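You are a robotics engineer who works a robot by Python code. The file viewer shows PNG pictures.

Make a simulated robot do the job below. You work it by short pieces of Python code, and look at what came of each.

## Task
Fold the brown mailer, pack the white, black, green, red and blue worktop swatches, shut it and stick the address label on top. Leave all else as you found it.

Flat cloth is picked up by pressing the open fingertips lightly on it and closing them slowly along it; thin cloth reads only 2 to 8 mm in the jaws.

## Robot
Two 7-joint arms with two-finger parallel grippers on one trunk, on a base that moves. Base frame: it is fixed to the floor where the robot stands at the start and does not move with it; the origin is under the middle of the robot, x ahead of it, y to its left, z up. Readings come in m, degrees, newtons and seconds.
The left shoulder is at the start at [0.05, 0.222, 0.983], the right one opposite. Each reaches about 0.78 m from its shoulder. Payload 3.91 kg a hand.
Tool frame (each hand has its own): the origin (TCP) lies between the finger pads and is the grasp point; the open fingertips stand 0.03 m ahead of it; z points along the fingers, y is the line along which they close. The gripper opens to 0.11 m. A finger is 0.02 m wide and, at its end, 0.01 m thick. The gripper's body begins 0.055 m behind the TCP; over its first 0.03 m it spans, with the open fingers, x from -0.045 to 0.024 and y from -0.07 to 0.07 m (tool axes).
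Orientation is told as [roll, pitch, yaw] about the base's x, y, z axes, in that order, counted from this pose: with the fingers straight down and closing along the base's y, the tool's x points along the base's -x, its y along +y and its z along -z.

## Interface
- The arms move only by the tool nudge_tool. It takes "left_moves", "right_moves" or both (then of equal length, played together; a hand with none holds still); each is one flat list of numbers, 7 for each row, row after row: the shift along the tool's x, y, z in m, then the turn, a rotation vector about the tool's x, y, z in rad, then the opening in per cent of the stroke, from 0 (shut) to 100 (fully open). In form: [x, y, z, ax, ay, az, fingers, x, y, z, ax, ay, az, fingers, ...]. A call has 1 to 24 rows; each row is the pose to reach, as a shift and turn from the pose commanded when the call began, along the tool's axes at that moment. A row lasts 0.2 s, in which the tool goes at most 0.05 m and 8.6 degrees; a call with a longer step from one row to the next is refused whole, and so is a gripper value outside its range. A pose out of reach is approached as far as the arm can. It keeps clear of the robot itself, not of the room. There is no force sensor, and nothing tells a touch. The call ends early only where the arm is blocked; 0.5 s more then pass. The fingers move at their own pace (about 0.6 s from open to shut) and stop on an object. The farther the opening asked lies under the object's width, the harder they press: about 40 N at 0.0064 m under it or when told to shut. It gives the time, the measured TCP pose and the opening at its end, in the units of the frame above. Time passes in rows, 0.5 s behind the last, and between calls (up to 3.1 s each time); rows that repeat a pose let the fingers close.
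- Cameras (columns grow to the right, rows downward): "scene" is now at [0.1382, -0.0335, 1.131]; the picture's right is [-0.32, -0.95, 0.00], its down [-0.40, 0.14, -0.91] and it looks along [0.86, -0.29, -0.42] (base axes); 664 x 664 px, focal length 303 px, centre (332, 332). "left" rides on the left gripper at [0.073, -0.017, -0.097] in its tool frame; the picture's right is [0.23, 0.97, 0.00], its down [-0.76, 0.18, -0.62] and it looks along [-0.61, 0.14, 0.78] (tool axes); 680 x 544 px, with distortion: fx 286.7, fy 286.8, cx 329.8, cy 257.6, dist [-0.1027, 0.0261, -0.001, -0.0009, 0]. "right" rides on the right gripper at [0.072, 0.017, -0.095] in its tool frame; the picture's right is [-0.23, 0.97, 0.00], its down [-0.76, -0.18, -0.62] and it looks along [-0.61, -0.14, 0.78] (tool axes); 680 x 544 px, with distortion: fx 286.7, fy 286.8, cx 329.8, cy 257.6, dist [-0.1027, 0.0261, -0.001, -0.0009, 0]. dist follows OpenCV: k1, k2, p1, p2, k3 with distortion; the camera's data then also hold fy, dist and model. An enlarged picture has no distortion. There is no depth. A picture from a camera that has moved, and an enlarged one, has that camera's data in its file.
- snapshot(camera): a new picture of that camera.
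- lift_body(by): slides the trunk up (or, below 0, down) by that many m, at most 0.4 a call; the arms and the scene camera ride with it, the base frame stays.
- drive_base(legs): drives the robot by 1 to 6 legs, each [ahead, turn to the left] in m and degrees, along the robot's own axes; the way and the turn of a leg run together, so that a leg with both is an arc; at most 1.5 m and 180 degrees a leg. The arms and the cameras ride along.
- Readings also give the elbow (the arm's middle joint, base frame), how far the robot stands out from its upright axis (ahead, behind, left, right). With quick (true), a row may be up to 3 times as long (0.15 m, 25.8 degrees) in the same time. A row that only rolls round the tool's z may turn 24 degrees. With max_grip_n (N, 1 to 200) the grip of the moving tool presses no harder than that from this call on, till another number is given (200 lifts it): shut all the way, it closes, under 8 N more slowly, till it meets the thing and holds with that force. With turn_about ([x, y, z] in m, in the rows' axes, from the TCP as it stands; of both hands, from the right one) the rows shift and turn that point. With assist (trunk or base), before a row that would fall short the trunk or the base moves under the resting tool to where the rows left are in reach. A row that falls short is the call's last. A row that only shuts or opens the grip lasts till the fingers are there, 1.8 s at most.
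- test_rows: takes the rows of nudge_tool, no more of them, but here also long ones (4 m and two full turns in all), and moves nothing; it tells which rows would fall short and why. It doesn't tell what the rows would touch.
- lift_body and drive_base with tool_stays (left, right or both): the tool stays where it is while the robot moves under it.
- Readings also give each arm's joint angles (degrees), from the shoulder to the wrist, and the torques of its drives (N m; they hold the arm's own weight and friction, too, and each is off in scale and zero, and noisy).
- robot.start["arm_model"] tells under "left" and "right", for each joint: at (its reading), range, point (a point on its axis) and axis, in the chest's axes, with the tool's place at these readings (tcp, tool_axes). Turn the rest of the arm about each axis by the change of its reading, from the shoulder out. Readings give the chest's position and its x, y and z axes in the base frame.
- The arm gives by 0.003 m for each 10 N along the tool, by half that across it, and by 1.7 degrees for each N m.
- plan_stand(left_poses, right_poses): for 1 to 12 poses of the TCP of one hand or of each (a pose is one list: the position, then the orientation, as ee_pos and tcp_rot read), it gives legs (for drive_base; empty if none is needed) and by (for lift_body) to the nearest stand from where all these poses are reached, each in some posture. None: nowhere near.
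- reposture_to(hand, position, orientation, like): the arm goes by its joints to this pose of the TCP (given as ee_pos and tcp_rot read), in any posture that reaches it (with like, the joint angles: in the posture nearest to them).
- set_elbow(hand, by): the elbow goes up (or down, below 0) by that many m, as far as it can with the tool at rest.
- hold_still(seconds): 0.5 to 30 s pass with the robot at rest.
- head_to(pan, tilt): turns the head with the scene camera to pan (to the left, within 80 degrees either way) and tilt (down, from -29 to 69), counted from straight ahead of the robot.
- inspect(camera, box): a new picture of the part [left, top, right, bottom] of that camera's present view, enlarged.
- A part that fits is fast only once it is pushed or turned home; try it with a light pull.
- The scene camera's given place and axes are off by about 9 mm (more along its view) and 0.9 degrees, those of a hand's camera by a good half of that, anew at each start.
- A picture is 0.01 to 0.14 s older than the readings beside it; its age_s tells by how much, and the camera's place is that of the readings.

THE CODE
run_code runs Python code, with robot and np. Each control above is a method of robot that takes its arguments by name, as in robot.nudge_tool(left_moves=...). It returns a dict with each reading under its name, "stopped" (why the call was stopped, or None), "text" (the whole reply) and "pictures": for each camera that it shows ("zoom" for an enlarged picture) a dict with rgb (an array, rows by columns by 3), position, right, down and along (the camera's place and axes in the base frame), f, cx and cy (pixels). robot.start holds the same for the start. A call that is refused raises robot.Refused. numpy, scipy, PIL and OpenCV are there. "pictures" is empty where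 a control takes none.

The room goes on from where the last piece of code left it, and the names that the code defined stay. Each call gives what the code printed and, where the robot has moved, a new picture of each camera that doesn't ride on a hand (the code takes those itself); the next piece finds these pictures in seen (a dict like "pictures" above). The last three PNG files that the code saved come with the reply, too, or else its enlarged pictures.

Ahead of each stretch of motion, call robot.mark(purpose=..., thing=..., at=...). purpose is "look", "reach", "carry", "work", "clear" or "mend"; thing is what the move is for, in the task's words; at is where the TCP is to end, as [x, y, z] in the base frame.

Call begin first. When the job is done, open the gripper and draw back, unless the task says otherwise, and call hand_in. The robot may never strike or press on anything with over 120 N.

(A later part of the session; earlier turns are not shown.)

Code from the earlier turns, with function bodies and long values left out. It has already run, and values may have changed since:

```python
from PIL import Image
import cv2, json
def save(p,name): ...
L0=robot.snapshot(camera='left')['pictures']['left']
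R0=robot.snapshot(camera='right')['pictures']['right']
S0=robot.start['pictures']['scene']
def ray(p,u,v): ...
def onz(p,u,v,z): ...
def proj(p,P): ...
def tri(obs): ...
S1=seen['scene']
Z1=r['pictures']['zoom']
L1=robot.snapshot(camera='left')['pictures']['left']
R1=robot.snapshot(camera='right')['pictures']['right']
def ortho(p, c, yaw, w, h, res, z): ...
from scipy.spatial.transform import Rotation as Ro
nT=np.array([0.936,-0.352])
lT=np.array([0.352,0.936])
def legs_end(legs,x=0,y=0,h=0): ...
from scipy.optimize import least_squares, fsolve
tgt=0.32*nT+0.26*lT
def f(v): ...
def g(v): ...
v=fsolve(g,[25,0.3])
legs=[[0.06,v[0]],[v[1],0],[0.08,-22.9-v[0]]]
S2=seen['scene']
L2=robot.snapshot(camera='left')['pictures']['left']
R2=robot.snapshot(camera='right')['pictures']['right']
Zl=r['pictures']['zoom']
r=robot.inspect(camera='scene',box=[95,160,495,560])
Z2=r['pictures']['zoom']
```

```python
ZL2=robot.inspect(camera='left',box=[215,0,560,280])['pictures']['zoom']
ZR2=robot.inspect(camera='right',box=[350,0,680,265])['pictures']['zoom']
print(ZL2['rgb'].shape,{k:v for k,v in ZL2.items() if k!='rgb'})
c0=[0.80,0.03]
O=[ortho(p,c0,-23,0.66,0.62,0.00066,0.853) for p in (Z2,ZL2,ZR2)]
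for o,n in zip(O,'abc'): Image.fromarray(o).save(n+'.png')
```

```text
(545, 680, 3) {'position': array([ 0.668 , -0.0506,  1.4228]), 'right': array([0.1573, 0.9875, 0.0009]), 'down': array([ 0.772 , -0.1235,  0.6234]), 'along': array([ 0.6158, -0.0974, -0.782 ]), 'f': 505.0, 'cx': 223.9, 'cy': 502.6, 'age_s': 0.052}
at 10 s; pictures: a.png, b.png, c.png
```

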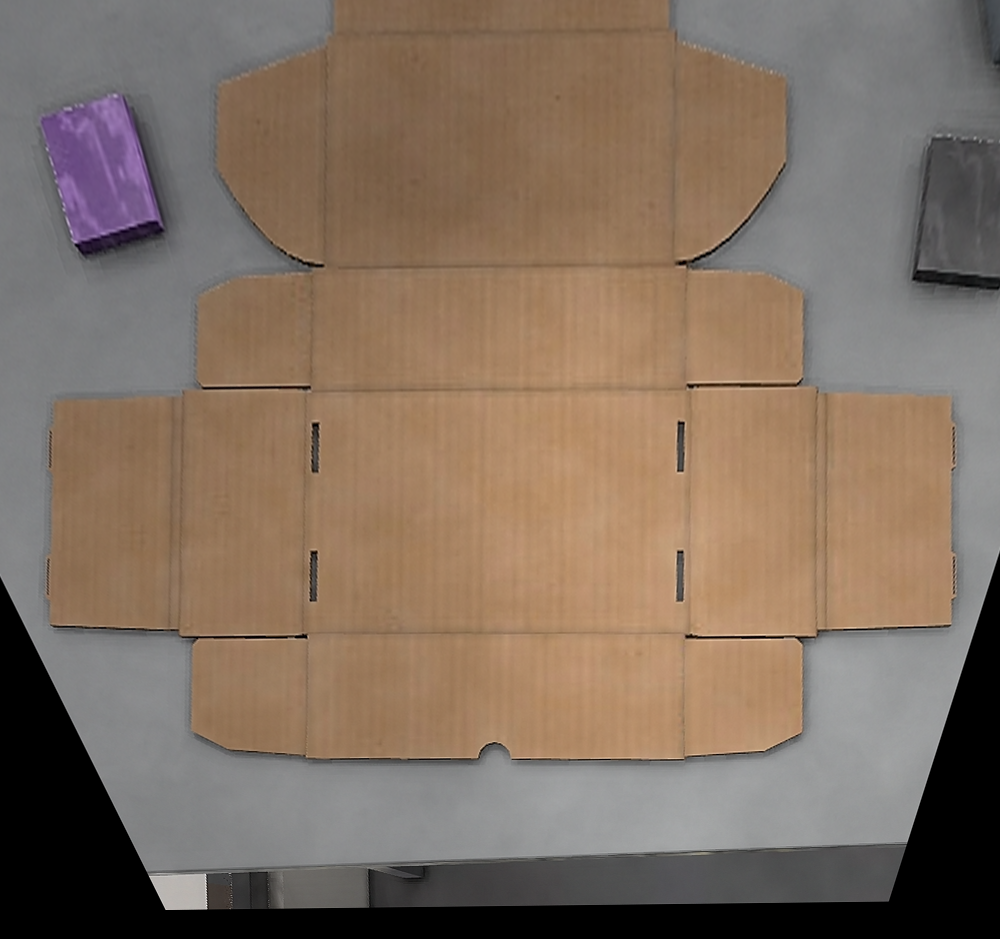

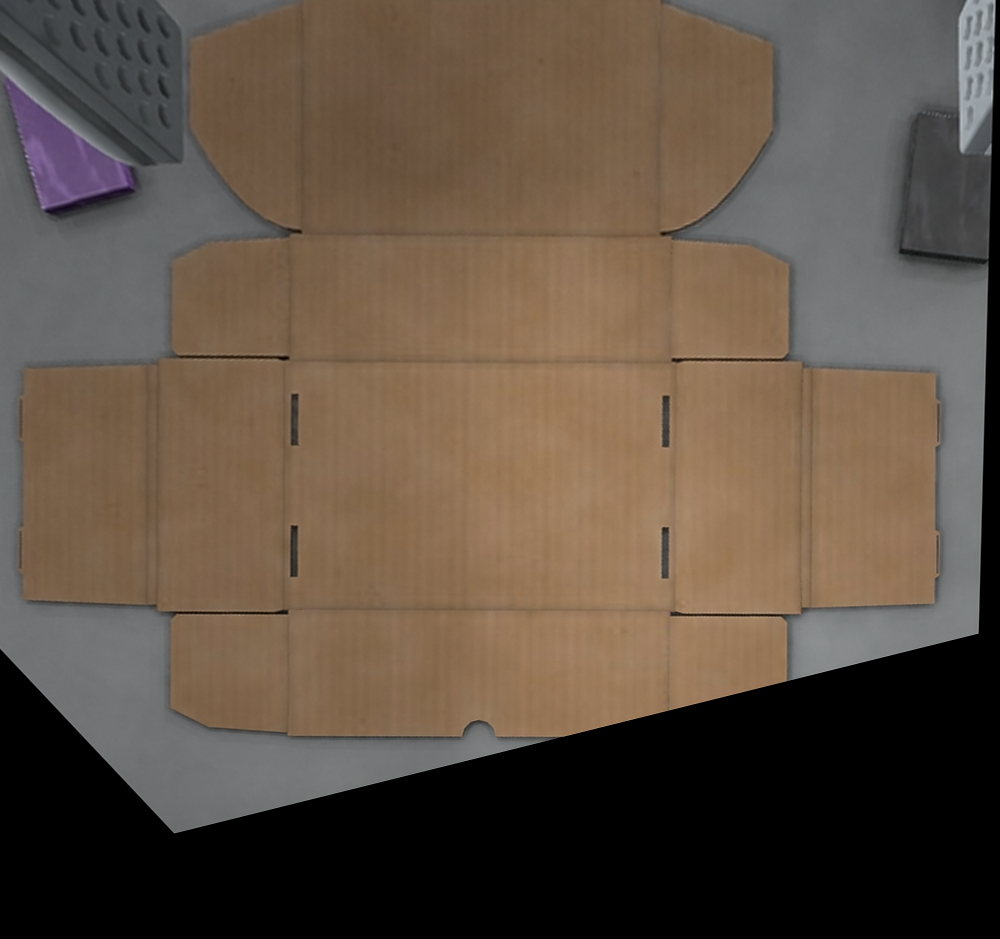

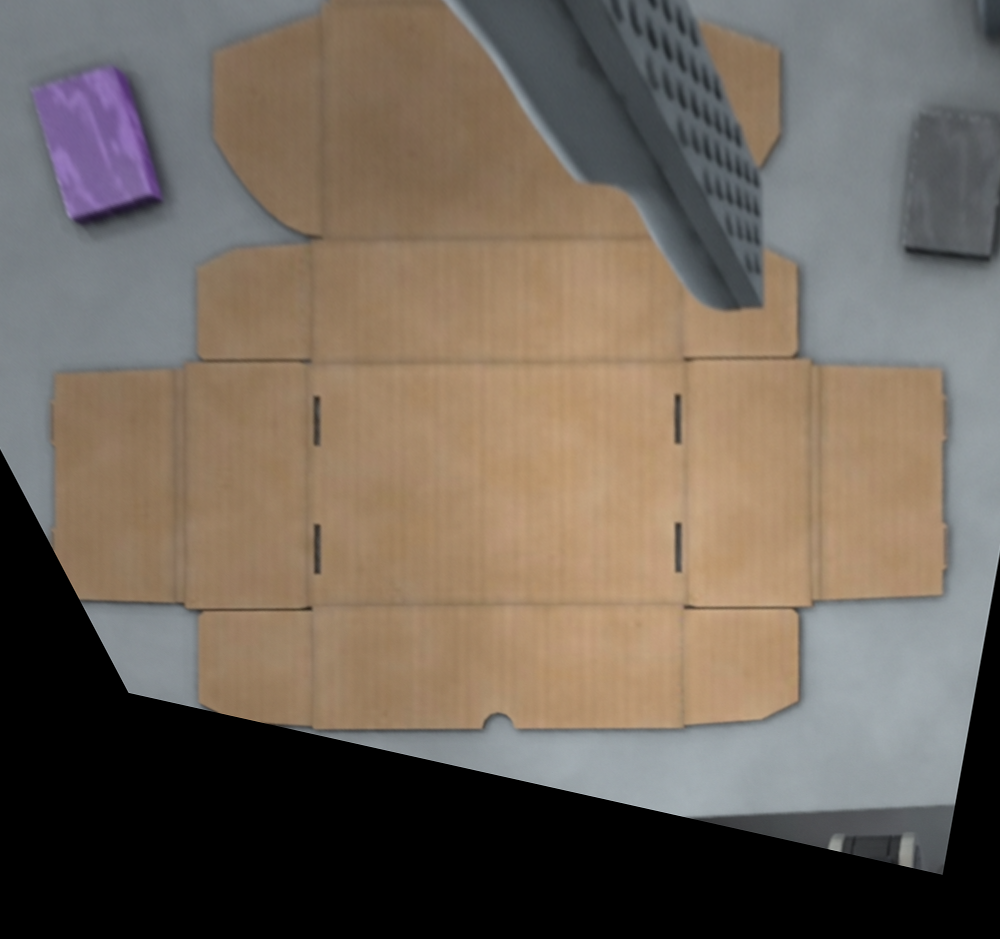

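```python
R0m=np.diag([-1.,1,-1])
def rpy2R(e): return Ro.from_euler('xyz',e,degrees=True).as_matrix()@R0m
def R2rpy(R): return Ro.from_matrix(R@R0m).as_euler('xyz',degrees=True)
def mk(p,R):
    T=np.eye(4);T[:3,:3]=R;T[:3,3]=p;return T
def meas(r,h): return mk(r[h+'_ee_pos'],rpy2R(r[h+'_tcp_rot']))
AM=robot.start['arm_model']
def fk(h,q,allp=False):
    m=AM[h];T=np.eye(4);pts=[]
    for i in range(7):
        p=np.array(m['point'][i]);a=np.array(m['axis'][i]);a=a/np.linalg.norm(a)
        pts.append(T[:3,:3]@p+T[:3,3])
        R=Ro.from_rotvec(a*np.radians(q[i]-m['at'][i])).as_matrix()
        T=T@mk(p-R@p,R)
    E=T@mk(m['tcp'],np.array(m['tool_axes']).T)
    return (E,pts) if allp else E
def chest(r): return mk(r['chest position'],np.array(r['chest axes']))
last=r=robot.snapshot(camera='left')
print(r.keys())
st=robot.test_rows(left_moves=[0,0,0.01,0,0,0,100]); print(st['text'])
A=robot.inspect(camera='left',box=[140,160,260,256])['pictures']['zoom'];B=robot.inspect(camera='left',box=[390,210,510,306])['pictures']['zoom']
C=robot.inspect(camera='right',box=[160,210,280,306])['pictures']['zoom'];D=robot.inspect(camera='right',box=[400,165,520,261])['pictures']['zoom']
FT=[A,B,C,D]
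Image.fromarray(np.hstack([A['rgb'],B['rgb']])).save('a.png');Image.fromarray(np.hstack([C['rgb'],D['rgb']])).save('b.png')
```

```text
dict_keys(['stopped', 'text', 'taken', 'pictures'])
every row is in reach
at 10 s; pictures: scene, a.png, b.png
```

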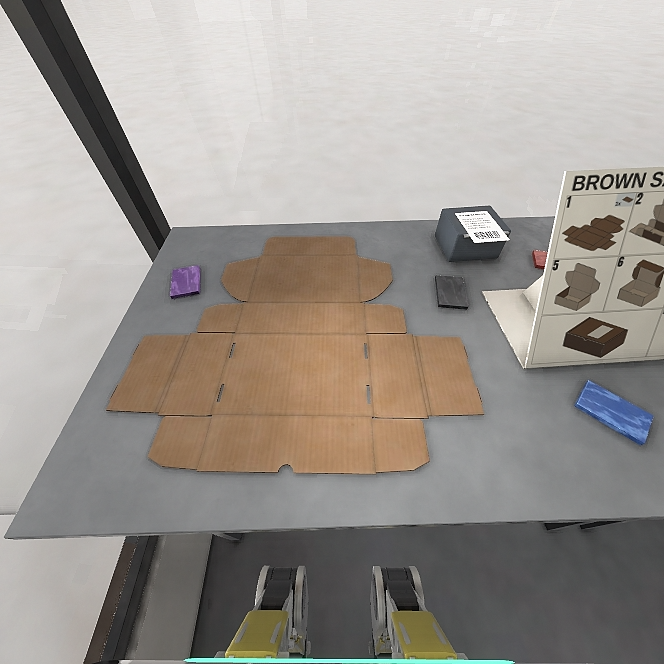

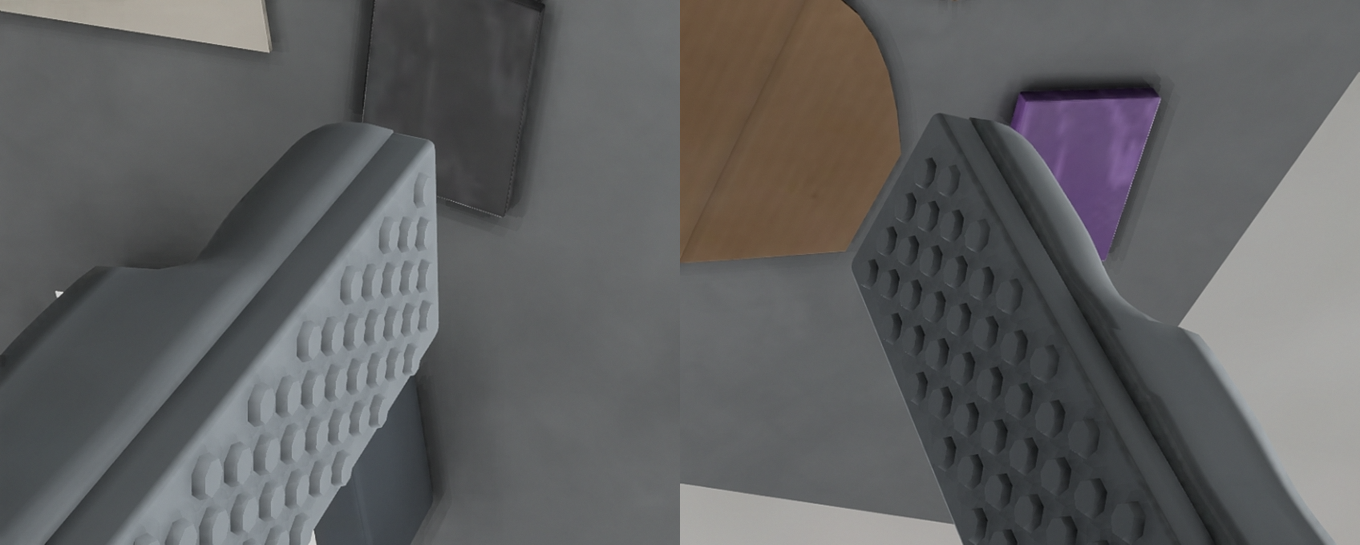

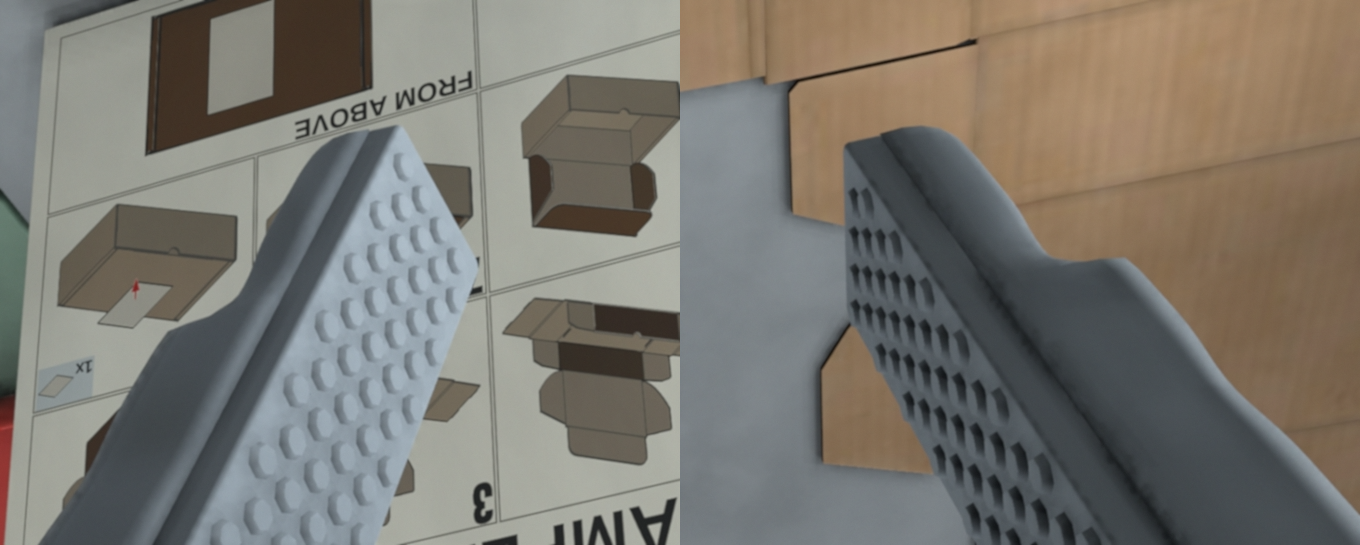

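```python
DEL={c:np.zeros(6) for c in ('scene','left','right')}
def cor(p,cam,d=None):
    d=DEL[cam] if d is None else d
    R=np.stack([p['right'],p['down'],p['along']],1); U,_,V=np.linalg.svd(R); R=U@V
    q=dict(p); q['position']=np.array(p['position'])+R@d[:3]; R2=R@Ro.from_rotvec(d[3:]).as_matrix()
    q['right'],q['down'],q['along']=R2.T; return q
RES=0.00066
def opx2w(uv,c,yaw,W,H,z,res=RES):
    a=np.radians(yaw); f=np.array([np.cos(a),np.sin(a),0]); l=np.array([-np.sin(a),np.cos(a),0]); uv=np.atleast_2d(uv)
    return np.array([c[0],c[1],z])+((H/2-uv[:,1])*res)[:,None]*f+((W/2-uv[:,0])*res)[:,None]*l
def brown(im): return cv2.GaussianBlur((im[...,0].astype(np.float32)-im[...,2]),(0,0),1.2)
TPL=brown(O[1]); H_,W_=TPL.shape
KP=np.array([(294,420),(294,551),(666,421),(665,552),(479,722),(25,369),(24,599),(935,374),(934,603),(178,262),(175,709),(785,262),(773,42),(773,131),(288,358),(288,611),(673,360),(670,612),(296,234),(668,236),(165,361),(165,608),(797,364),(795,610)])
def observe(p,cam,c=c0,yaw=-23,z=0.853,s=45,hw=26,thr=0.8,show=None,use=None):
    pc=cor(p,cam); o=ortho(pc,c,yaw,0.66,0.62,RES,z); B=cv2.copyMakeBorder(brown(o),100,100,100,100,0); Tp=cv2.copyMakeBorder(TPL,100,100,100,100,cv2.BORDER_REPLICATE); out=[]
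    valid=cv2.copyMakeBorder((o.sum(2)>0).astype(np.uint8),100,100,100,100,0)
    o=o.copy()
    for k,(u,v) in enumerate(KP):
        if use is not None and k not in use: continue
        u+=100;v+=100
        t=Tp[v-hw:v+hw+1,u-hw:u+hw+1]; w=B[v-hw-s:v+hw+s+1,u-hw-s:u+hw+s+1]
        m=cv2.matchTemplate(w,t,cv2.TM_CCOEFF_NORMED); _,mx,_,(i,j)=cv2.minMaxLoc(m)
        if mx<thr or i in(0,2*s) or j in(0,2*s): continue
        di=(m[j,i-1]-m[j,i+1])/(2*(m[j,i-1]-2*m[j,i]+m[j,i+1])); dj=(m[j-1,i]-m[j+1,i])/(2*(m[j-1,i]-2*m[j,i]+m[j+1,i]))
        uu,vv=u-s+i+di,v-s+j+dj
        if valid[int(vv)-hw//2:int(vv)+hw//2,int(uu)-hw//2:int(uu)+hw//2].min()==0: continue
        X=opx2w([uu-100,vv-100],c,yaw,W_,H_,z); out.append((k,proj(pc,X)[0]))
        cv2.circle(o,(int(uu-100),int(vv-100)),5,(255,0,0),1)
    if show: Image.fromarray(o).save(show)
    return out
OBS=[]
for p,cam,nm in ((Z2,'scene','a.png'),(ZL2,'left',None),(ZR2,'right','b.png'),(Z1,'scene','c.png')):
    ob=observe(p,cam,show=nm); print(cam,len(ob)); OBS.append((p,cam,ob))
```

```text
scene 20
left 24
right 21
scene 1
at 10 s; pictures: a.png, b.png, c.png
```

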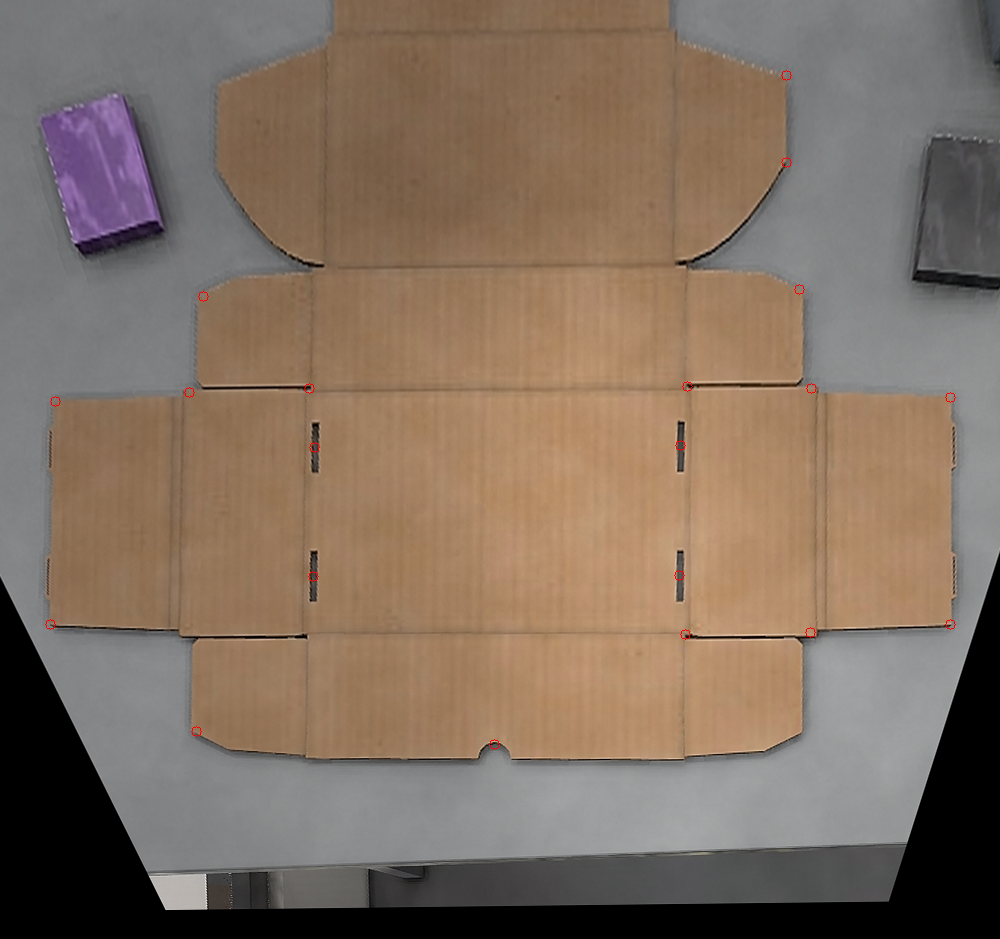

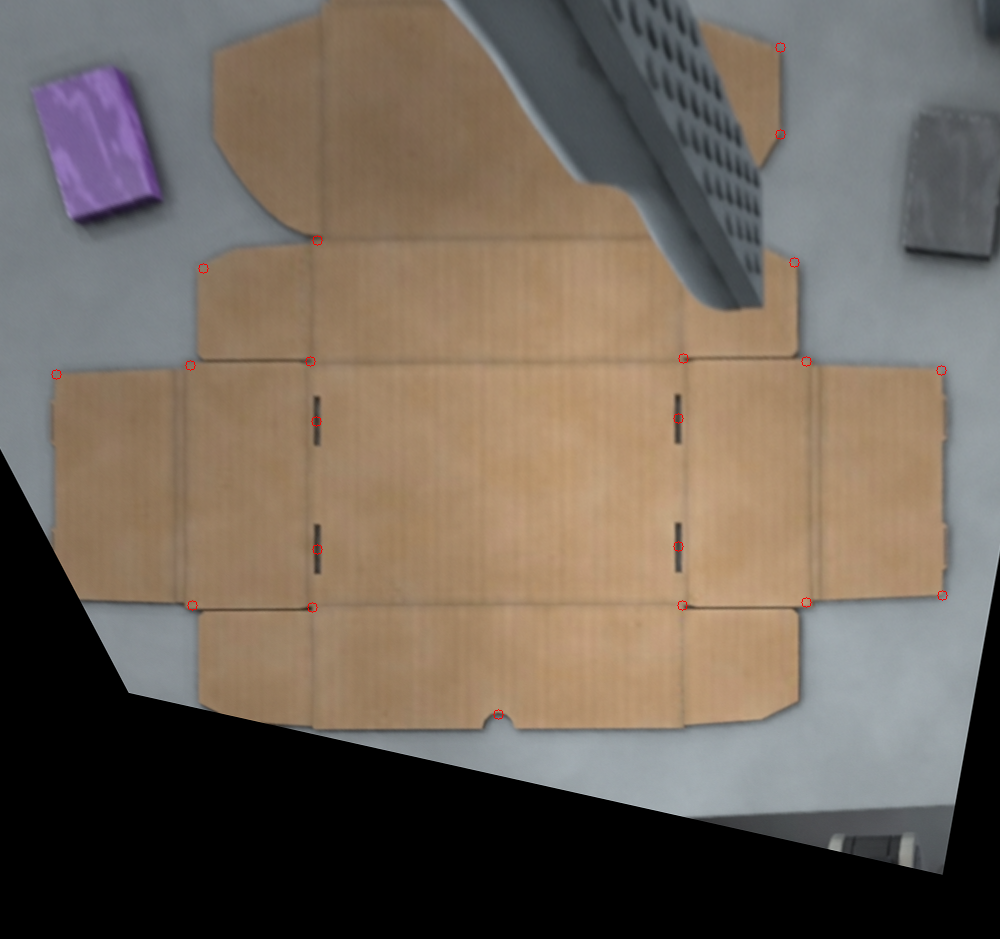

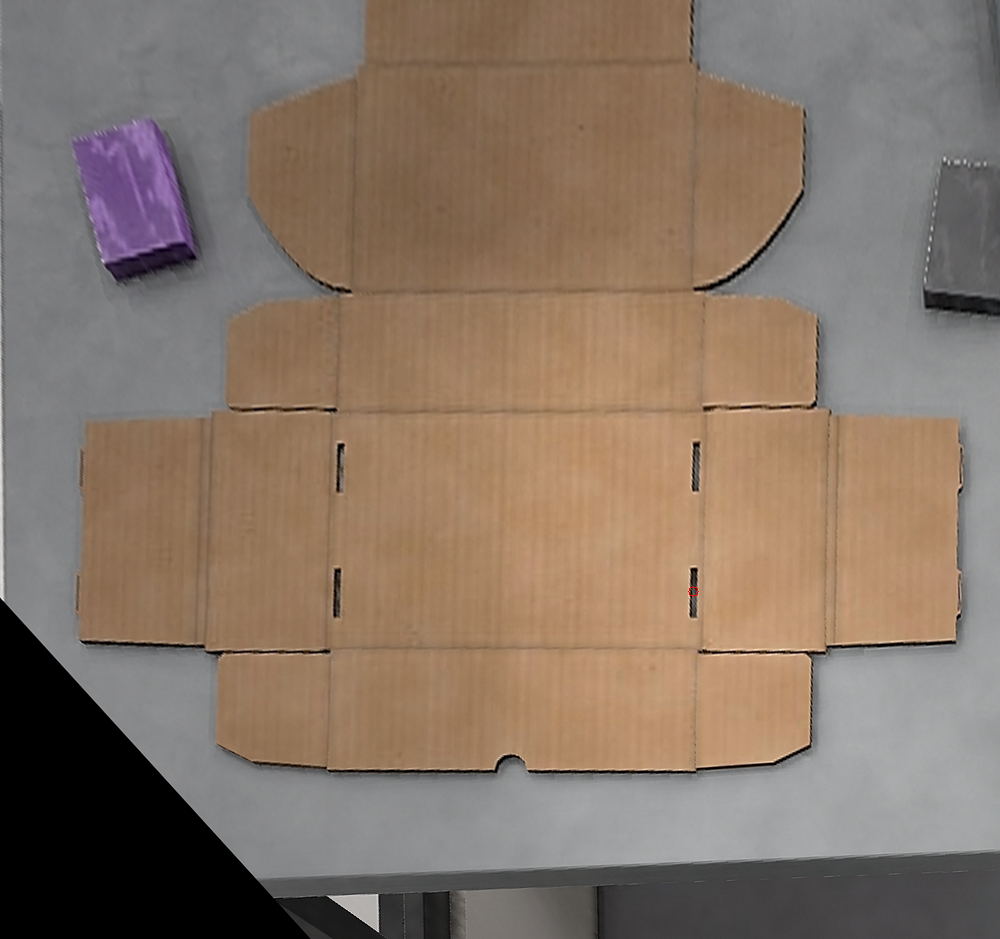

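```python
OBS=OBS[:3]
ob=observe(Z1,'scene',s=70,thr=0.85); print(len(ob)); OBS.append((Z1,'scene',ob))
TL0=mk([0.7432,-0.0617,1.3269],rpy2R([-0.1,0.1,-22.2])); TR0=mk([0.5364,-0.2409,1.3541],rpy2R([0,0,-22.4]))
def tw(T,p): return (T[:3,:3]@np.atleast_2d(p).T).T+T[:3,3]
yy=0.0556
# fixed 3D points seen: (picture, cam, world point, pixel, sigma m)
FIX=[(A,'left',tw(TL0,[0.01,-yy,0.03])[0],(435.5,140),0.0006),(A,'left',tw(TL0,[-0.01,-yy,0.03])[0],(437.5,338),0.0006),
     (B,'left',tw(TL0,[0.01,yy,0.03])[0],(258,113),0.0006),(B,'left',tw(TL0,[-0.01,yy,0.03])[0],(170,264),0.0006),
     (C,'right',tw(TR0,[0.01,-yy,0.03])[0],(400,125),0.0006),(C,'right',tw(TR0,[-0.01,-yy,0.03])[0],(479,264),0.0006),
     (D,'right',tw(TR0,[0.01,yy,0.03])[0],(165,143),0.0006),(D,'right',tw(TR0,[-0.01,yy,0.03])[0],(166,320),0.0006)]
for p,c,X,uv,s in FIX: print(c,proj(p,X)[0],uv)
XY=opx2w(KP,c0,-23,W_,H_,0.853)[:,:2]; ZB=0.853
def bundle(verbose=True):
    global XY,ZB,PN
    n=len(OBS)
    def unpack(x): return dict(scene=x[0:6],left=x[6:12],right=x[12:18]),x[18],x[19:19+48].reshape(-1,2),x[67:].reshape(n,6)
    def res(x):
        d,z,xy,pn=unpack(x); r=[]
        for i,(p,cam,ob) in enumerate(OBS):
            pc=cor(p,cam,d[cam]+pn[i]); ks=[k for k,_ in ob]; P=np.c_[xy[ks],np.full(len(ks),z)]
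            dep=(P-pc['position'])@pc['along']
            r.append(((proj(pc,P)-np.array([u for _,u in ob]))*(dep/p['f'])[:,None]/(0.0003+0.001*dep[:,None])).ravel())
            r.append(pn[i]/np.array([.0006]*3+[.0012]*3))
        for p,c,X,uv,s in FIX:
            pc=cor(p,c,d[c]); r.append((proj(pc,X)[0]-uv)*((X-pc['position'])@pc['along'])/p['f']/s)
        r.append(d['scene']/np.array([.005,.005,.008,.011,.011,.011]))
        for c in('left','right'): r.append(d[c]/np.array([.003,.003,.005,.006,.006,.006]))
        return np.concatenate(r)
    x0=np.r_[DEL['scene'],DEL['left'],DEL['right'],ZB,XY.ravel(),np.zeros(6*n)]
    s=least_squares(res,x0,loss='soft_l1',x_scale=0.001)
    d,ZB,XY,PN=unpack(s.x); DEL.update(d)
    cov=np.linalg.inv(s.jac.T@s.jac); sd=np.sqrt(np.diag(cov))
    if verbose:
        for c in d: print(c,d[c][:3]*1000,np.degrees(d[c][3:]))
        print('z',ZB,'+-',sd[18],'xy sd',sd[19:21],'rms',np.sqrt(np.mean(s.fun**2)))
bundle()
def blankframe():
    c=XY[:4].mean(0); v=(XY[0]+XY[1]-XY[2]-XY[3])+2*(XY[5]+XY[6]-XY[7]-XY[8]); return c,np.degrees(np.arctan2(v[1],v[0]))-90
print(blankframe())
```

```text
11
left [464.1184 128.82  ] (435.5, 140)
left [465.9447 323.0093] (437.5, 338)
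left [267.5724  95.1319] (258, 113)
left [179.4205 253.2454] (170, 264)
right [347.7111  69.2464] (400, 125)
right [438.1481 232.6905] (479, 264)
right [216.5245  72.5242] (165, 143)
right [214.5865 269.4739] (166, 320)
scene [-2.1836 -2.6477  6.0916] [ 0.8592 -0.7728  0.4014]
left [ 2.0189 -1.1414  2.2134] [ 0.2113 -0.0945 -0.1308]
right [ -0.327   -3.2001 -13.2354] [0.0137 0.0059 0.4627]
z 0.8505484441897946 +- 0.002095006110832224 xy sd [0.0023 0.0021] rms 0.34310710599368893
(array([0.7932, 0.047 ]), np.float64(-23.205389841629156))
at 10 s; pictures: none, as the robot has not moved
```

```python
cB,yB=blankframe()
def Bframe(c,yaw,z): return mk([c[0],c[1],z],Ro.from_euler('z',yaw,degrees=True).as_matrix())
TB=Bframe(cB,yB,ZB-0.003)
cc=tw(TB,[0.11,0,0])[0]
o=ortho(cor(ZL2,'left'),cc,yB,0.64,0.60,0.0005,ZB); Image.fromarray(o).save('a.png')
g=cv2.GaussianBlur(o.astype(np.float32),(0,0),0.8); b=g[...,0]-g[...,2]; lum=g.mean(2)
def X2v(X): return 600-(X-0.11)/0.0005
def Y2u(Y): return 640-Y/0.0005
from scipy.signal import find_peaks
def scanX(Y0,Y1):
    a,c=sorted((int(Y2u(Y0)),int(Y2u(Y1)))); pb=b[:,a:c].mean(1); pl=lum[:,a:c].mean(1)
    e=[i+(25-pb[i])/(pb[i+1]-pb[i]) for i in range(len(pb)-1) if (pb[i]-25)*(pb[i+1]-25)<0]
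    pk,_=find_peaks(-pl,prominence=3,wlen=25)
    print('Y',Y0,Y1,'edges X',np.round([0.11-(i-600)*0.0005 for i in e],4),'creases',np.round(0.11-(pk-600)*0.0005,4))
def scanY(X0,X1):
    a,c=sorted((int(X2v(X0)),int(X2v(X1)))); pb=b[a:c].mean(0); pl=lum[a:c].mean(0)
    e=[i+(25-pb[i])/(pb[i+1]-pb[i]) for i in range(len(pb)-1) if (pb[i]-25)*(pb[i+1]-25)<0]
    pk,_=find_peaks(-pl,prominence=4,wlen=25)
    print('X',X0,X1,'edges Y',np.round([-(i-640)*0.0005 for i in e],4),'creases',np.round(-(pk-640)*0.0005,4))
for y in((0.03,0.08),(-0.06,-0.03),(0.13,0.135),(0.165,0.17),(0.19,0.195),(0.22,0.225),(0.29,0.295),(0.1215,0.123)): scanX(*y)
for x in((-0.015,0.015),(0.035,0.05),(-0.12,-0.10),(0.10,0.12),(0.24,0.27),(0.34,0.36)): scanY(*x)
```

```text
Y 0.03 0.08 edges X [ 0.4017 -0.1648] creases [ 0.3255  0.166   0.0825 -0.081  -0.1655]
Y -0.06 -0.03 edges X [ 0.4019 -0.1649] creases [ 0.3255  0.166   0.0825 -0.081 ]
Y 0.13 0.135 edges X [ 0.313   0.1713  0.1627 -0.0828 -0.0845 -0.1622] creases [ 0.17    0.152   0.144   0.084  -0.0835 -0.163 ]
Y 0.165 0.17 edges X [ 0.3005  0.1998  0.1601 -0.1599] creases [ 0.303   0.198   0.1615  0.0885  0.0845 -0.084  -0.1605]
Y 0.19 0.195 edges X [ 0.152  -0.1521] creases [ 0.276   0.154   0.0845 -0.084  -0.153 ]
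Y 0.22 0.225 edges X [ 0.0787 -0.0785] creases [ 0.3035  0.2815  0.265   0.243   0.232   0.2165  0.1985  0.08   -0.073  -0.0795]
Y 0.29 0.295 edges X [ 0.0762 -0.0761] creases [ 0.3435  0.293   0.2745  0.248   0.206   0.2015  0.1975  0.194   0.184   0.077  -0.077 ]
Y 0.1215 0.123 edges X [ 0.3162  0.1683  0.1663  0.0598  0.0272 -0.0268 -0.0597 -0.1648] creases [ 0.1675  0.163   0.0825  0.059   0.049   0.035   0.028  -0.0275 -0.0585 -0.081  -0.1655]
X -0.015 0.015 edges Y [ 0.3004 -0.3   ] creases [ 0.3015  0.219   0.2125  0.1295  0.0105 -0.012  -0.021  -0.1275 -0.211  -0.2175 -0.301 ]
X 0.035 0.05 edges Y [ 0.3022  0.1243  0.1206 -0.1199 -0.1239 -0.302 ] creases [ 0.3025  0.2195  0.2125  0.151   0.1295  0.124   0.0105 -0.043  -0.121  -0.128  -0.211  -0.218  -0.3015]
X -0.12 -0.1 edges Y [ 0.2036 -0.2029] creases [ 0.2045  0.1265 -0.0865 -0.124  -0.2035]
X 0.1 0.12 edges Y [ 0.2032 -0.2029] creases [ 0.2045  0.126  -0.02   -0.1045 -0.1245 -0.204 ]
X 0.24 0.27 edges Y [ 0.1913 -0.1912] creases [ 0.3125  0.2365  0.2235  0.211   0.193   0.118  -0.117  -0.1925 -0.313 ]
X 0.34 0.36 edges Y [ 0.1125 -0.1126] creases [ 0.3035  0.2855  0.269   0.254   0.114  -0.114 ]
at 10 s; pictures: a.png
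```

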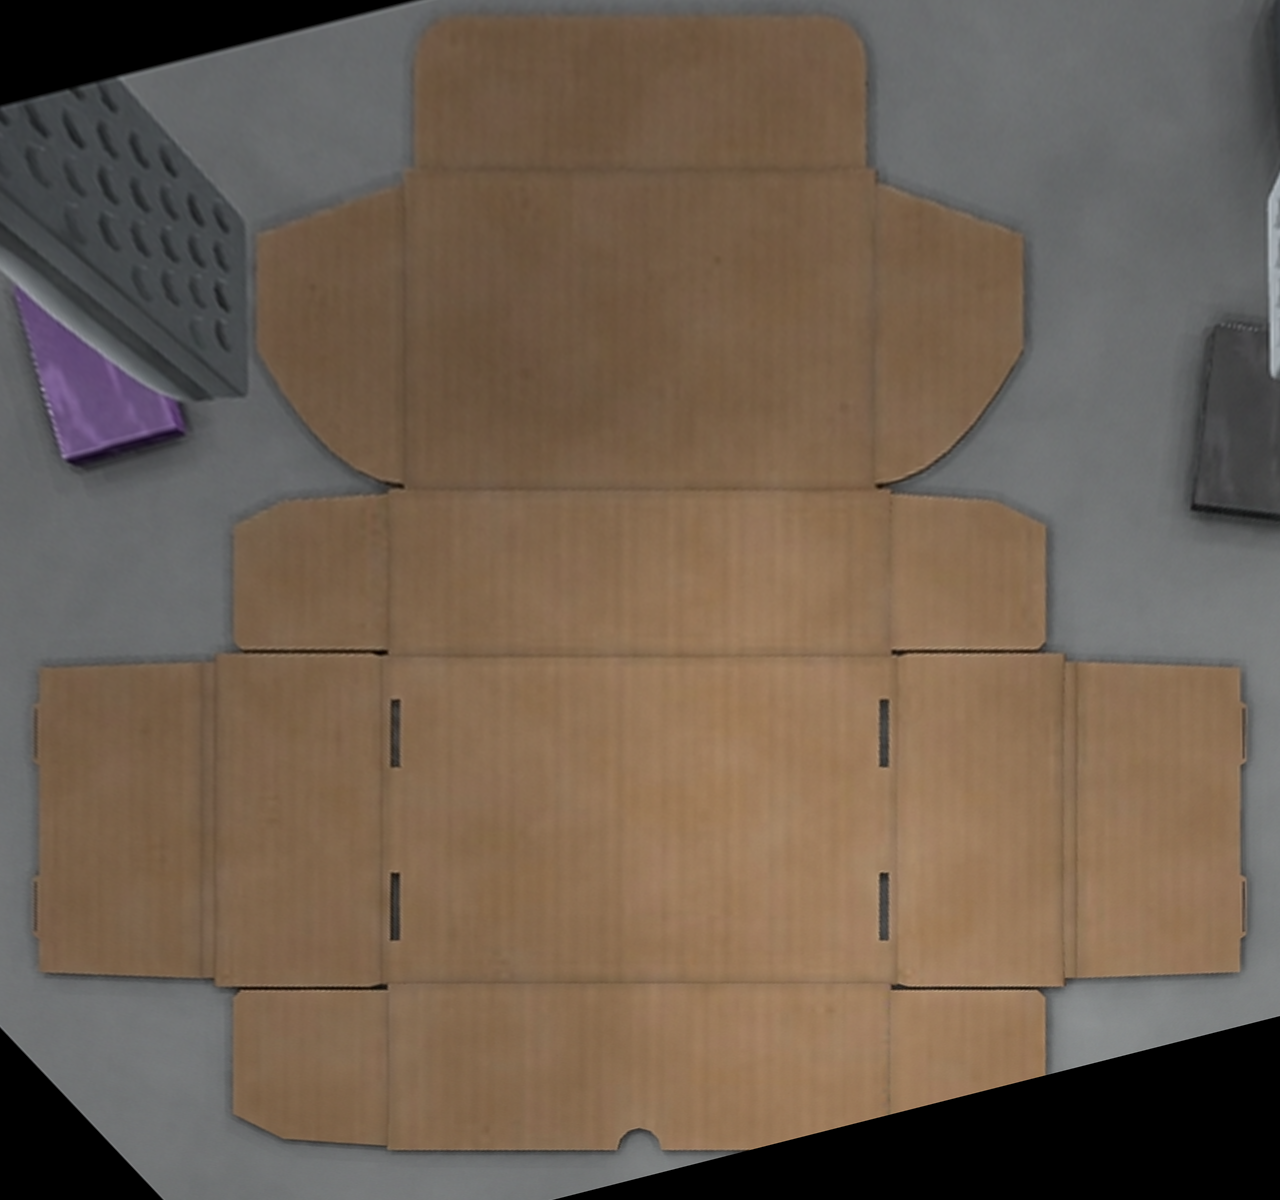

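```python
CH=mk([0.3894,0.1352,1.2014],Ro.from_euler('z',-22.3,degrees=True).as_matrix())
Q={'left':np.array([127.4,-4.4,-81.3,52.6,-61.1,115.2,-113.4]),'right':np.array([-0.9,131.3,43.7,97.3,-37.6,114.8,-142.8])}
for h,T in(('left',TL0),('right',TR0)): print((CH@fk(h,Q[h]))[:3,3]-T[:3,3])
_AX={h:[np.array(a)/np.linalg.norm(a) for a in AM[h]['axis']] for h in AM}; _PT={h:np.array(AM[h]['point']) for h in AM}
def rod(a,t):
    K=np.array([[0,-a[2],a[1]],[a[2],0,-a[0]],[-a[1],a[0],0]]); return np.eye(3)+np.sin(t)*K+(1-np.cos(t))*K@K
def fkj(h,q):
    m=AM[h];R=np.eye(3);t=np.zeros(3);P=[];Ax=[]
    for i in range(7):
        p=_PT[h][i];a=_AX[h][i];P.append(R@p+t);Ax.append(R@a)
        Ri=rod(a,np.radians(q[i]-m['at'][i])); t=R@(p-Ri@p)+t; R=R@Ri
    E=mk(R@np.array(m['tcp'])+t,R@np.array(m['tool_axes']).T); P=np.array(P);Ax=np.array(Ax)
    return E,np.vstack([np.cross(Ax,E[:3,3]-P).T,Ax.T]),P
def ik(h,Tw,q0,ch=None,it=60,cen=0.0):
    T=np.linalg.inv(CH if ch is None else ch)@Tw; rg=np.array(AM[h]['range']); q=np.array(q0,float)
    for _ in range(it):
        E,J,P=fkj(h,q); e=np.r_[T[:3,3]-E[:3,3],0.2*Ro.from_matrix(T[:3,:3]@E[:3,:3].T).as_rotvec()]; J=J.copy();J[3:]*=0.2
        if np.linalg.norm(e)<2e-4 and (cen==0 or _>8): break
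        w=np.ones(7)
        for k in range(3):
            Jw=J*w; Jp=Jw.T@np.linalg.inv(Jw@Jw.T+1e-5*np.eye(6)); dq=Jp@e
            if cen: 
                x=(q-rg.mean(1))/(rg[:,1]-rg[:,0])*2; dq=dq+w*((np.eye(7)-Jp@Jw)@(-cen*x**3))
            dq=np.degrees(dq); bad=((q>=rg[:,1]-1e-6)&(dq>0))|((q<=rg[:,0]+1e-6)&(dq<0))
            if not bad.any(): break
            w[bad]=0
        q=np.clip(q+dq*min(1,15/max(abs(dq).max(),1e-9)),rg[:,0],rg[:,1])
    return q,np.linalg.norm(e)
def Rx(a): return Ro.from_euler('x',a,degrees=True).as_matrix()
def Ry(a): return Ro.from_euler('y',a,degrees=True).as_matrix()
def Rz(a): return Ro.from_euler('z',a,degrees=True).as_matrix()
def HB(p,R,pt=(0,0,0.03),F=None):
    "tool pose (world) with the tool point pt at p, orientation R, both in the box frame"
    F=TB if F is None else F
    return F@mk(np.array(p,float)-R@np.array(pt,float),R)
def yawR(y): return Rz(y)@R0m
for h,sg in(('left',1),('right',-1)):
  for P in([0,0.08*sg,0.003],[-0.16,0.08*sg,0],[0.12,0.2*sg,0],[0,0.3*sg,0]):
    q=Q[h].copy()
    T0=TL0 if h=='left' else TR0; T1=HB(P,yawR(0))
    for s in np.linspace(0,1,12): q,e=ik(h,mk(T0[:3,3]*(1-s)+T1[:3,3]*s,T1[:3,:3]),q,cen=0.05)
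    out=[]
    for d in(1,-1):
        qq=q.copy(); ok=0
        for y in range(0,300,10):
            qq,e=ik(h,HB(P,yawR(d*y)),qq,cen=0.05)
            if e>0.002: break
            ok=d*y
        out.append(ok)
    print(h,P,q.round(0),'yaw range',out)
```

```text
[-0.0015 -0.0003 -0.0022]
[-0.0006 -0.0003 -0.001 ]
left [0, 0.08, 0.003] [  84.   39. -107.  105. -101.   71. -113.] yaw range [290, -60]
left [-0.16, 0.08, 0] [  81.   47. -116.  138. -119.   74.  -84.] yaw range [290, -100]
left [0.12, 0.2, 0] [  80.   40. -100.   71.  -92.   72. -149.] yaw range [290, -20]
left [0, 0.3, 0] [  76.   69.  -99.   98.  -98.   70. -150.] yaw range [290, -20]
right [0, -0.08, 0.003] [ -66.  147.   46.  120.  -89.   36. -100.] yaw range [0, 0]
right [-0.16, -0.08, 0] [ -66.  147.   44.  139. -104.   37.  -76.] yaw range [0, 0]
right [0.12, -0.2, 0] [ -66.  147.   38.  100.  -74.   37. -127.] yaw range [0, 0]
right [0, -0.3, 0] [ -66.  147.   28.  108.  -80.   39. -120.] yaw range [50, -290]
at 10 s; pictures: none, as the robot has not moved
```

```python
rng=np.random.default_rng(0)
def margin(h,q):
    rg=np.array(AM[h]['range']); return np.minimum(q-rg[:,0],rg[:,1]-q).min()
def sols(h,T,n=60,ch=None):
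    rg=np.array(AM[h]['range']);out=[]
    for _ in range(n):
        q,e=ik(h,T,rng.uniform(rg[:,0],rg[:,1]),ch=ch,it=80)
        if e<1e-3 and all(np.abs(q-o).max()>25 for o in out): out.append(q)
    return sorted(out,key=lambda q:-margin(h,q))
for h,P,y in(('left',[0,0.06,0.003],0),('right',[-0.16,-0.08,0],90),('right',[0,-0.12,0],0)):
    print(h,P,y)
    for q in sols(h,HB(P,yawR(y)))[:12]: print('  ',q.round(0),round(margin(h,q)),'elbow',fkj(h,q)[2][3].round(2))
```

```text
left [0, 0.06, 0.003] 0
   [ 75.  37. -96. 104.  74. -78.  68.] 37 elbow [ 0.29  0.39 -0.07]
   [  59.   36.  -76.  104. -115.   91. -117.] 24 elbow [ 0.27  0.38 -0.13]
   [ 54.  35. -70. 104.  61. -95.  61.] 20 elbow [ 0.26  0.38 -0.14]
   [ 109.   20. -142.  104.  -79.   43. -110.] 5 elbow [0.32 0.31 0.08]
   [  32.   21.  -39.  104. -141.  114. -135.] 1 elbow [ 0.21  0.32 -0.23]
   [ 111.   17. -146.  104.  105.  -39.   68.] 1 elbow [0.32 0.3  0.09]
   [  31.   20.  -38.  104.   37. -114.   44.] 1 elbow [ 0.21  0.31 -0.23]
right [-0.16, -0.08, 0] 90
   [  87.    9. -117.  122. -107.   68. -153.] 19 elbow [ 0.35 -0.25 -0.02]
   [ 103.   -1. -130.  122.   80.  -49.   32.] 17 elbow [ 0.34 -0.2   0.06]
   [  34.   13.  -71.  122.   40. -115.   -2.] 0 elbow [ 0.22 -0.27 -0.24]
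   [ 124.  -23. -143.  122.  -85.   19. -145.] 0 elbow [ 0.28 -0.09  0.14]
right [0, -0.12, 0] 0
   [  81.   22. -105.   97. -101.   73. -101.] 42 elbow [ 0.33 -0.31 -0.05]
   [ 61.  22. -80.  97.  63. -92.  73.] 23 elbow [ 0.3  -0.32 -0.13]
   [  48.   18.  -63.   97. -129.  103. -114.] 12 elbow [ 0.27 -0.3  -0.19]
   [ 105.    8. -136.   97.  104.  -46.   78.] 11 elbow [ 0.34 -0.25  0.06]
   [  35.    9.  -46.   97.   33. -114.   53.] 1 elbow [ 0.23 -0.25 -0.24]
   [ 112.   -1. -146.   97.  -62.   35. -108.] 1 elbow [ 0.33 -0.21  0.1 ]
at 10 s; pictures: none, as the robot has not moved
```

```python
s0,s1,s2=[cor(p,'scene') for p in(S0,S1,S2)]
l0,l1,l2=[cor(p,'left') for p in(L0,L1,L2)]; r0,r1,r2=[cor(p,'right') for p in(R0,R1,R2)]
def toB(P): return tw(np.linalg.inv(TB),P)
def toC(P): return tw(np.linalg.inv(CH),P)
ZT=ZB-0.003
# post: bearings of its right edge
def az(p,u,v):
    o,d=ray(p,u,v); return o[:2],d[:2]/np.linalg.norm(d[:2])
def x2(a,b):
    t=np.linalg.solve(np.c_[a[1],-b[1]],b[0]-a[0]); return a[0]+t[0]*a[1]
Image.fromarray(np.hstack([S1['rgb'],S2['rgb']])).save('a.png')
Image.fromarray(cv2.resize(L1['rgb'],None,fx=1.8,fy=1.8)).save('b.png')
print('table corners',toB(onz(s2,5,538,ZT)),toB(onz(s2,171,227,ZT)))
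print('post right edge',toB(np.r_[x2(az(s1,97,0),az(s2,50,0)),1]),'left edge',toB(np.r_[x2(az(s1,54,0),az(s2,0,2)),1]))
print('card BL',toB(tri([(s1,381,427),(s2,524,368)])[0]),'TL',toB(tri([(s1,379,301),(s2,565,171)])[0]),'TR',toB(tri([(s1,551,300),(s0,583,203),(r2,160,335)])[0]),'BR',toB(onz(s1,561,426,ZT)))
print('card foot back-left',toB(onz(s2,482,291,ZT)))
print('chest in B',toB(CH[:3,3]))
```

```text
table corners [[-0.2468  0.346   0.    ]] [[0.4518 0.3824 0.    ]]
post right edge [[1.7375 1.2454 0.1525]] left edge [[0.5767 0.5848 0.1525]]
card BL [[ 0.0067 -0.391   0.0058]] TL [[ 0.1596 -0.3811  0.266 ]] TR [[ 0.1872 -0.8003  0.2648]] BR [[ 0.0466 -0.8165  0.    ]]
card foot back-left [[ 0.2039 -0.3792  0.    ]]
chest in B [[-0.4059 -0.078   0.3539]]
at 10 s; pictures: a.png, b.png
```

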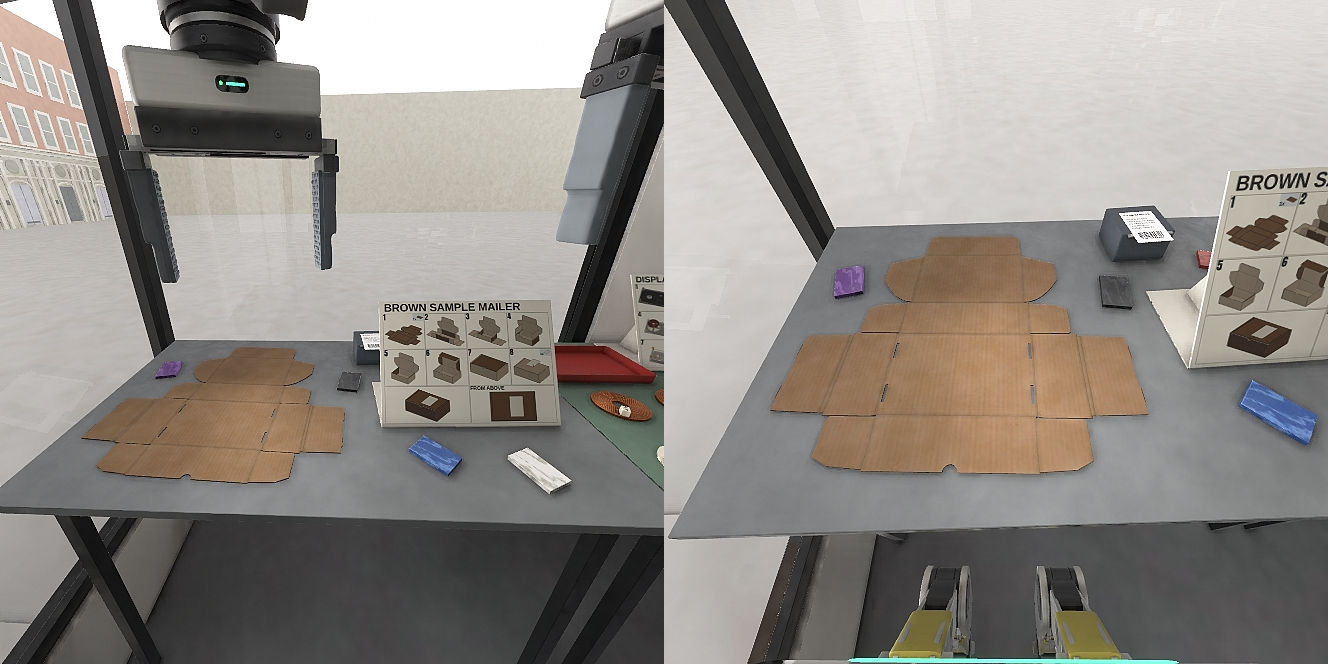

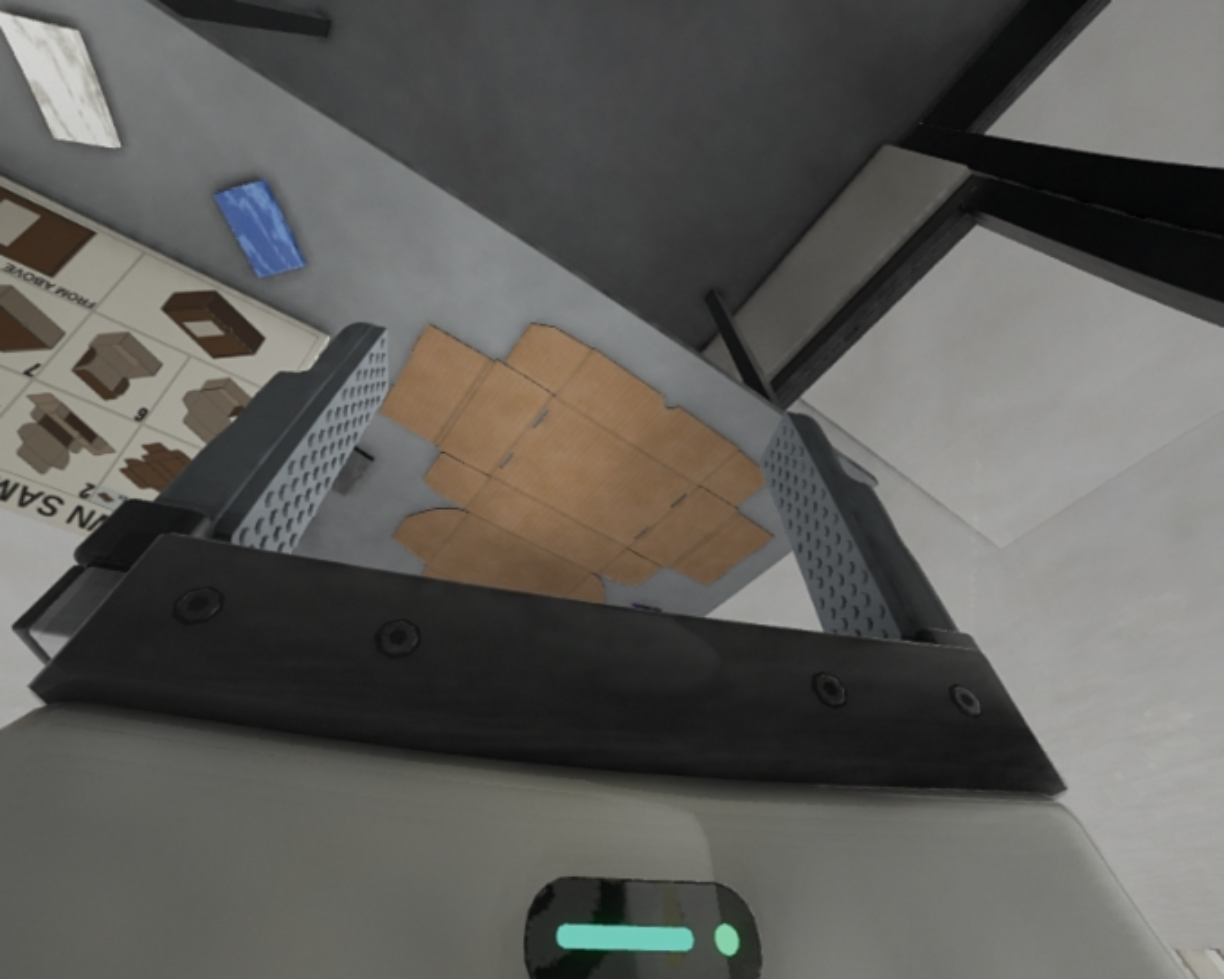

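```python
print('sill corner',toB(tri([(l1,968/1.8,168/1.8),(l0,583,104)])[0]),'floor corner',toB(onz(l1,890/1.8,144/1.8,0)),toB(onz(l0,517,87,0)))
print('post-rail inner',toB(tri([(l1,980/1.8,220/1.8),(l0,588,137)])[0]))
print('post foot',toB(onz(l1,920/1.8,124/1.8,0)), 'post at rail',toB(tri([(l1,982/1.8,134/1.8),(l0,592,83)])[0]))
print('leg',toB(onz(l1,712/1.8,292/1.8,0)),toB(onz(s0,131,636,0)))
print('wall foot',toB(onz(l1,730/1.8,318/1.8,0)),toB(onz(s0,199,478,0)))
for uv in((1224,172),(1224,300),(1224,322)):
    o,d=ray(l1,uv[0]/1.8,uv[1]/1.8); ob=toB(o)[0]; db=TB[:3,:3].T@d; print(ob,db, 'at Y=.43:',ob+db*(0.43-ob[1])/db[1])
```

```text
sill corner [[-0.7111  0.3588 -0.4969]] floor corner [[-0.7177  0.3664 -0.8475]] [[-0.7088  0.3561 -0.8475]]
post-rail inner [[-0.679   0.4699 -0.5031]]
post foot [[-0.7917  0.3884 -0.8475]] post at rail [[-0.7675  0.3469 -0.528 ]]
leg [[-0.1702  0.2771 -0.8475]] [[-0.1799  0.2896 -0.8475]]
wall foot [[-0.1461  0.3729 -0.8475]] [[ 0.3464  0.3544 -0.8475]]
[-0.3851 -0.2857  0.5727] [-0.3884  0.6479 -0.6553] at Y=.43: [-0.8142  0.43   -0.1512]
[-0.3851 -0.2857  0.5727] [-0.3062  0.7514 -0.5845] at Y=.43: [-0.6767  0.43    0.0159]
[-0.3851 -0.2857  0.5727] [-0.2904  0.7683 -0.5705] at Y=.43: [-0.6556  0.43    0.0413]
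at 10 s; pictures: none, as the robot has not moved
```

```python
RLh=yawR(-90)
RRf=Ry(-8)@yawR(90)   # fingers lean so that the tips lead towards +X
print(RRf[:,2])
TLh=HB([0.035,0.10,0.11],RLh); TRh=HB([-0.135,-0.06,0.11],RRf)
qL,e=ik('left',TLh,[65,38,-85,105,70,-85,-20]);print(qL.round(0),e,fkj('left',qL)[2][3])
qR,e=ik('right',TRh,[65,18,-90,120,60,-85,10]);print(qR.round(0),e,fkj('right',qR)[2][3])
for h,q in(('left',qL),('right',qR)):
    for s in np.linspace(0,1,7):
        E,J,P=fkj(h,Q[h]*(1-s)+q*s); print(h,toB(tw(CH,E[:3,3]))[0].round(2),'z',E[:3,2].round(2),'elbow',toB(tw(CH,P[3]))[0].round(2))
```

```text
[ 0.1392  0.     -0.9903]
[ 77.  42. -78. 103.  82. -95. -32.] 4.311619577829985e-07 [ 0.2792  0.4072 -0.0468]
[  74.   10.  -84.  125.   71. -104.   23.] 3.0437639044062403e-06 [ 0.3362 -0.2532 -0.0779]
left [-0.   -0.12  0.48] z [-0. -0. -1.] elbow [-0.13  0.11  0.54]
left [-0.01 -0.21  0.48] z [-0.25 -0.65 -0.72] elbow [-0.1   0.15  0.5 ]
left [ 0.03 -0.23  0.55] z [-0.19 -0.98 -0.08] elbow [-0.08  0.19  0.46]
left [ 0.13 -0.17  0.56] z [ 0.31 -0.91  0.28] elbow [-0.08  0.23  0.42]
left [ 0.22 -0.08  0.44] z [ 0.78 -0.63 -0.01] elbow [-0.09  0.26  0.38]
left [0.19 0.01 0.26] z [ 0.68 -0.31 -0.67] elbow [-0.11  0.3   0.34]
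left [0.03 0.1  0.14] z [ 0.  0. -1.] elbow [-0.13  0.33  0.31]
right [-0.12 -0.37  0.51] z [ 0.  0. -1.] elbow [-0.33 -0.51  0.56]
right [-0.07 -0.35  0.5 ] z [ 0.25  0.78 -0.58] elbow [-0.35 -0.57  0.47]
right [ 0.01 -0.37  0.52] z [0.49 0.85 0.2 ] elbow [-0.33 -0.6   0.37]
right [ 0.11 -0.36  0.46] z [0.75 0.51 0.41] elbow [-0.27 -0.58  0.28]
right [ 0.15 -0.21  0.33] z [ 0.84  0.54 -0.04] elbow [-0.19 -0.52  0.23]
right [ 0.02 -0.05  0.21] z [ 0.42  0.62 -0.66] elbow [-0.11 -0.43  0.24]
right [-0.14 -0.06  0.14] z [ 0.14 -0.   -0.99] elbow [-0.07 -0.33  0.28]
at 10 s; pictures: none, as the robot has not moved
```

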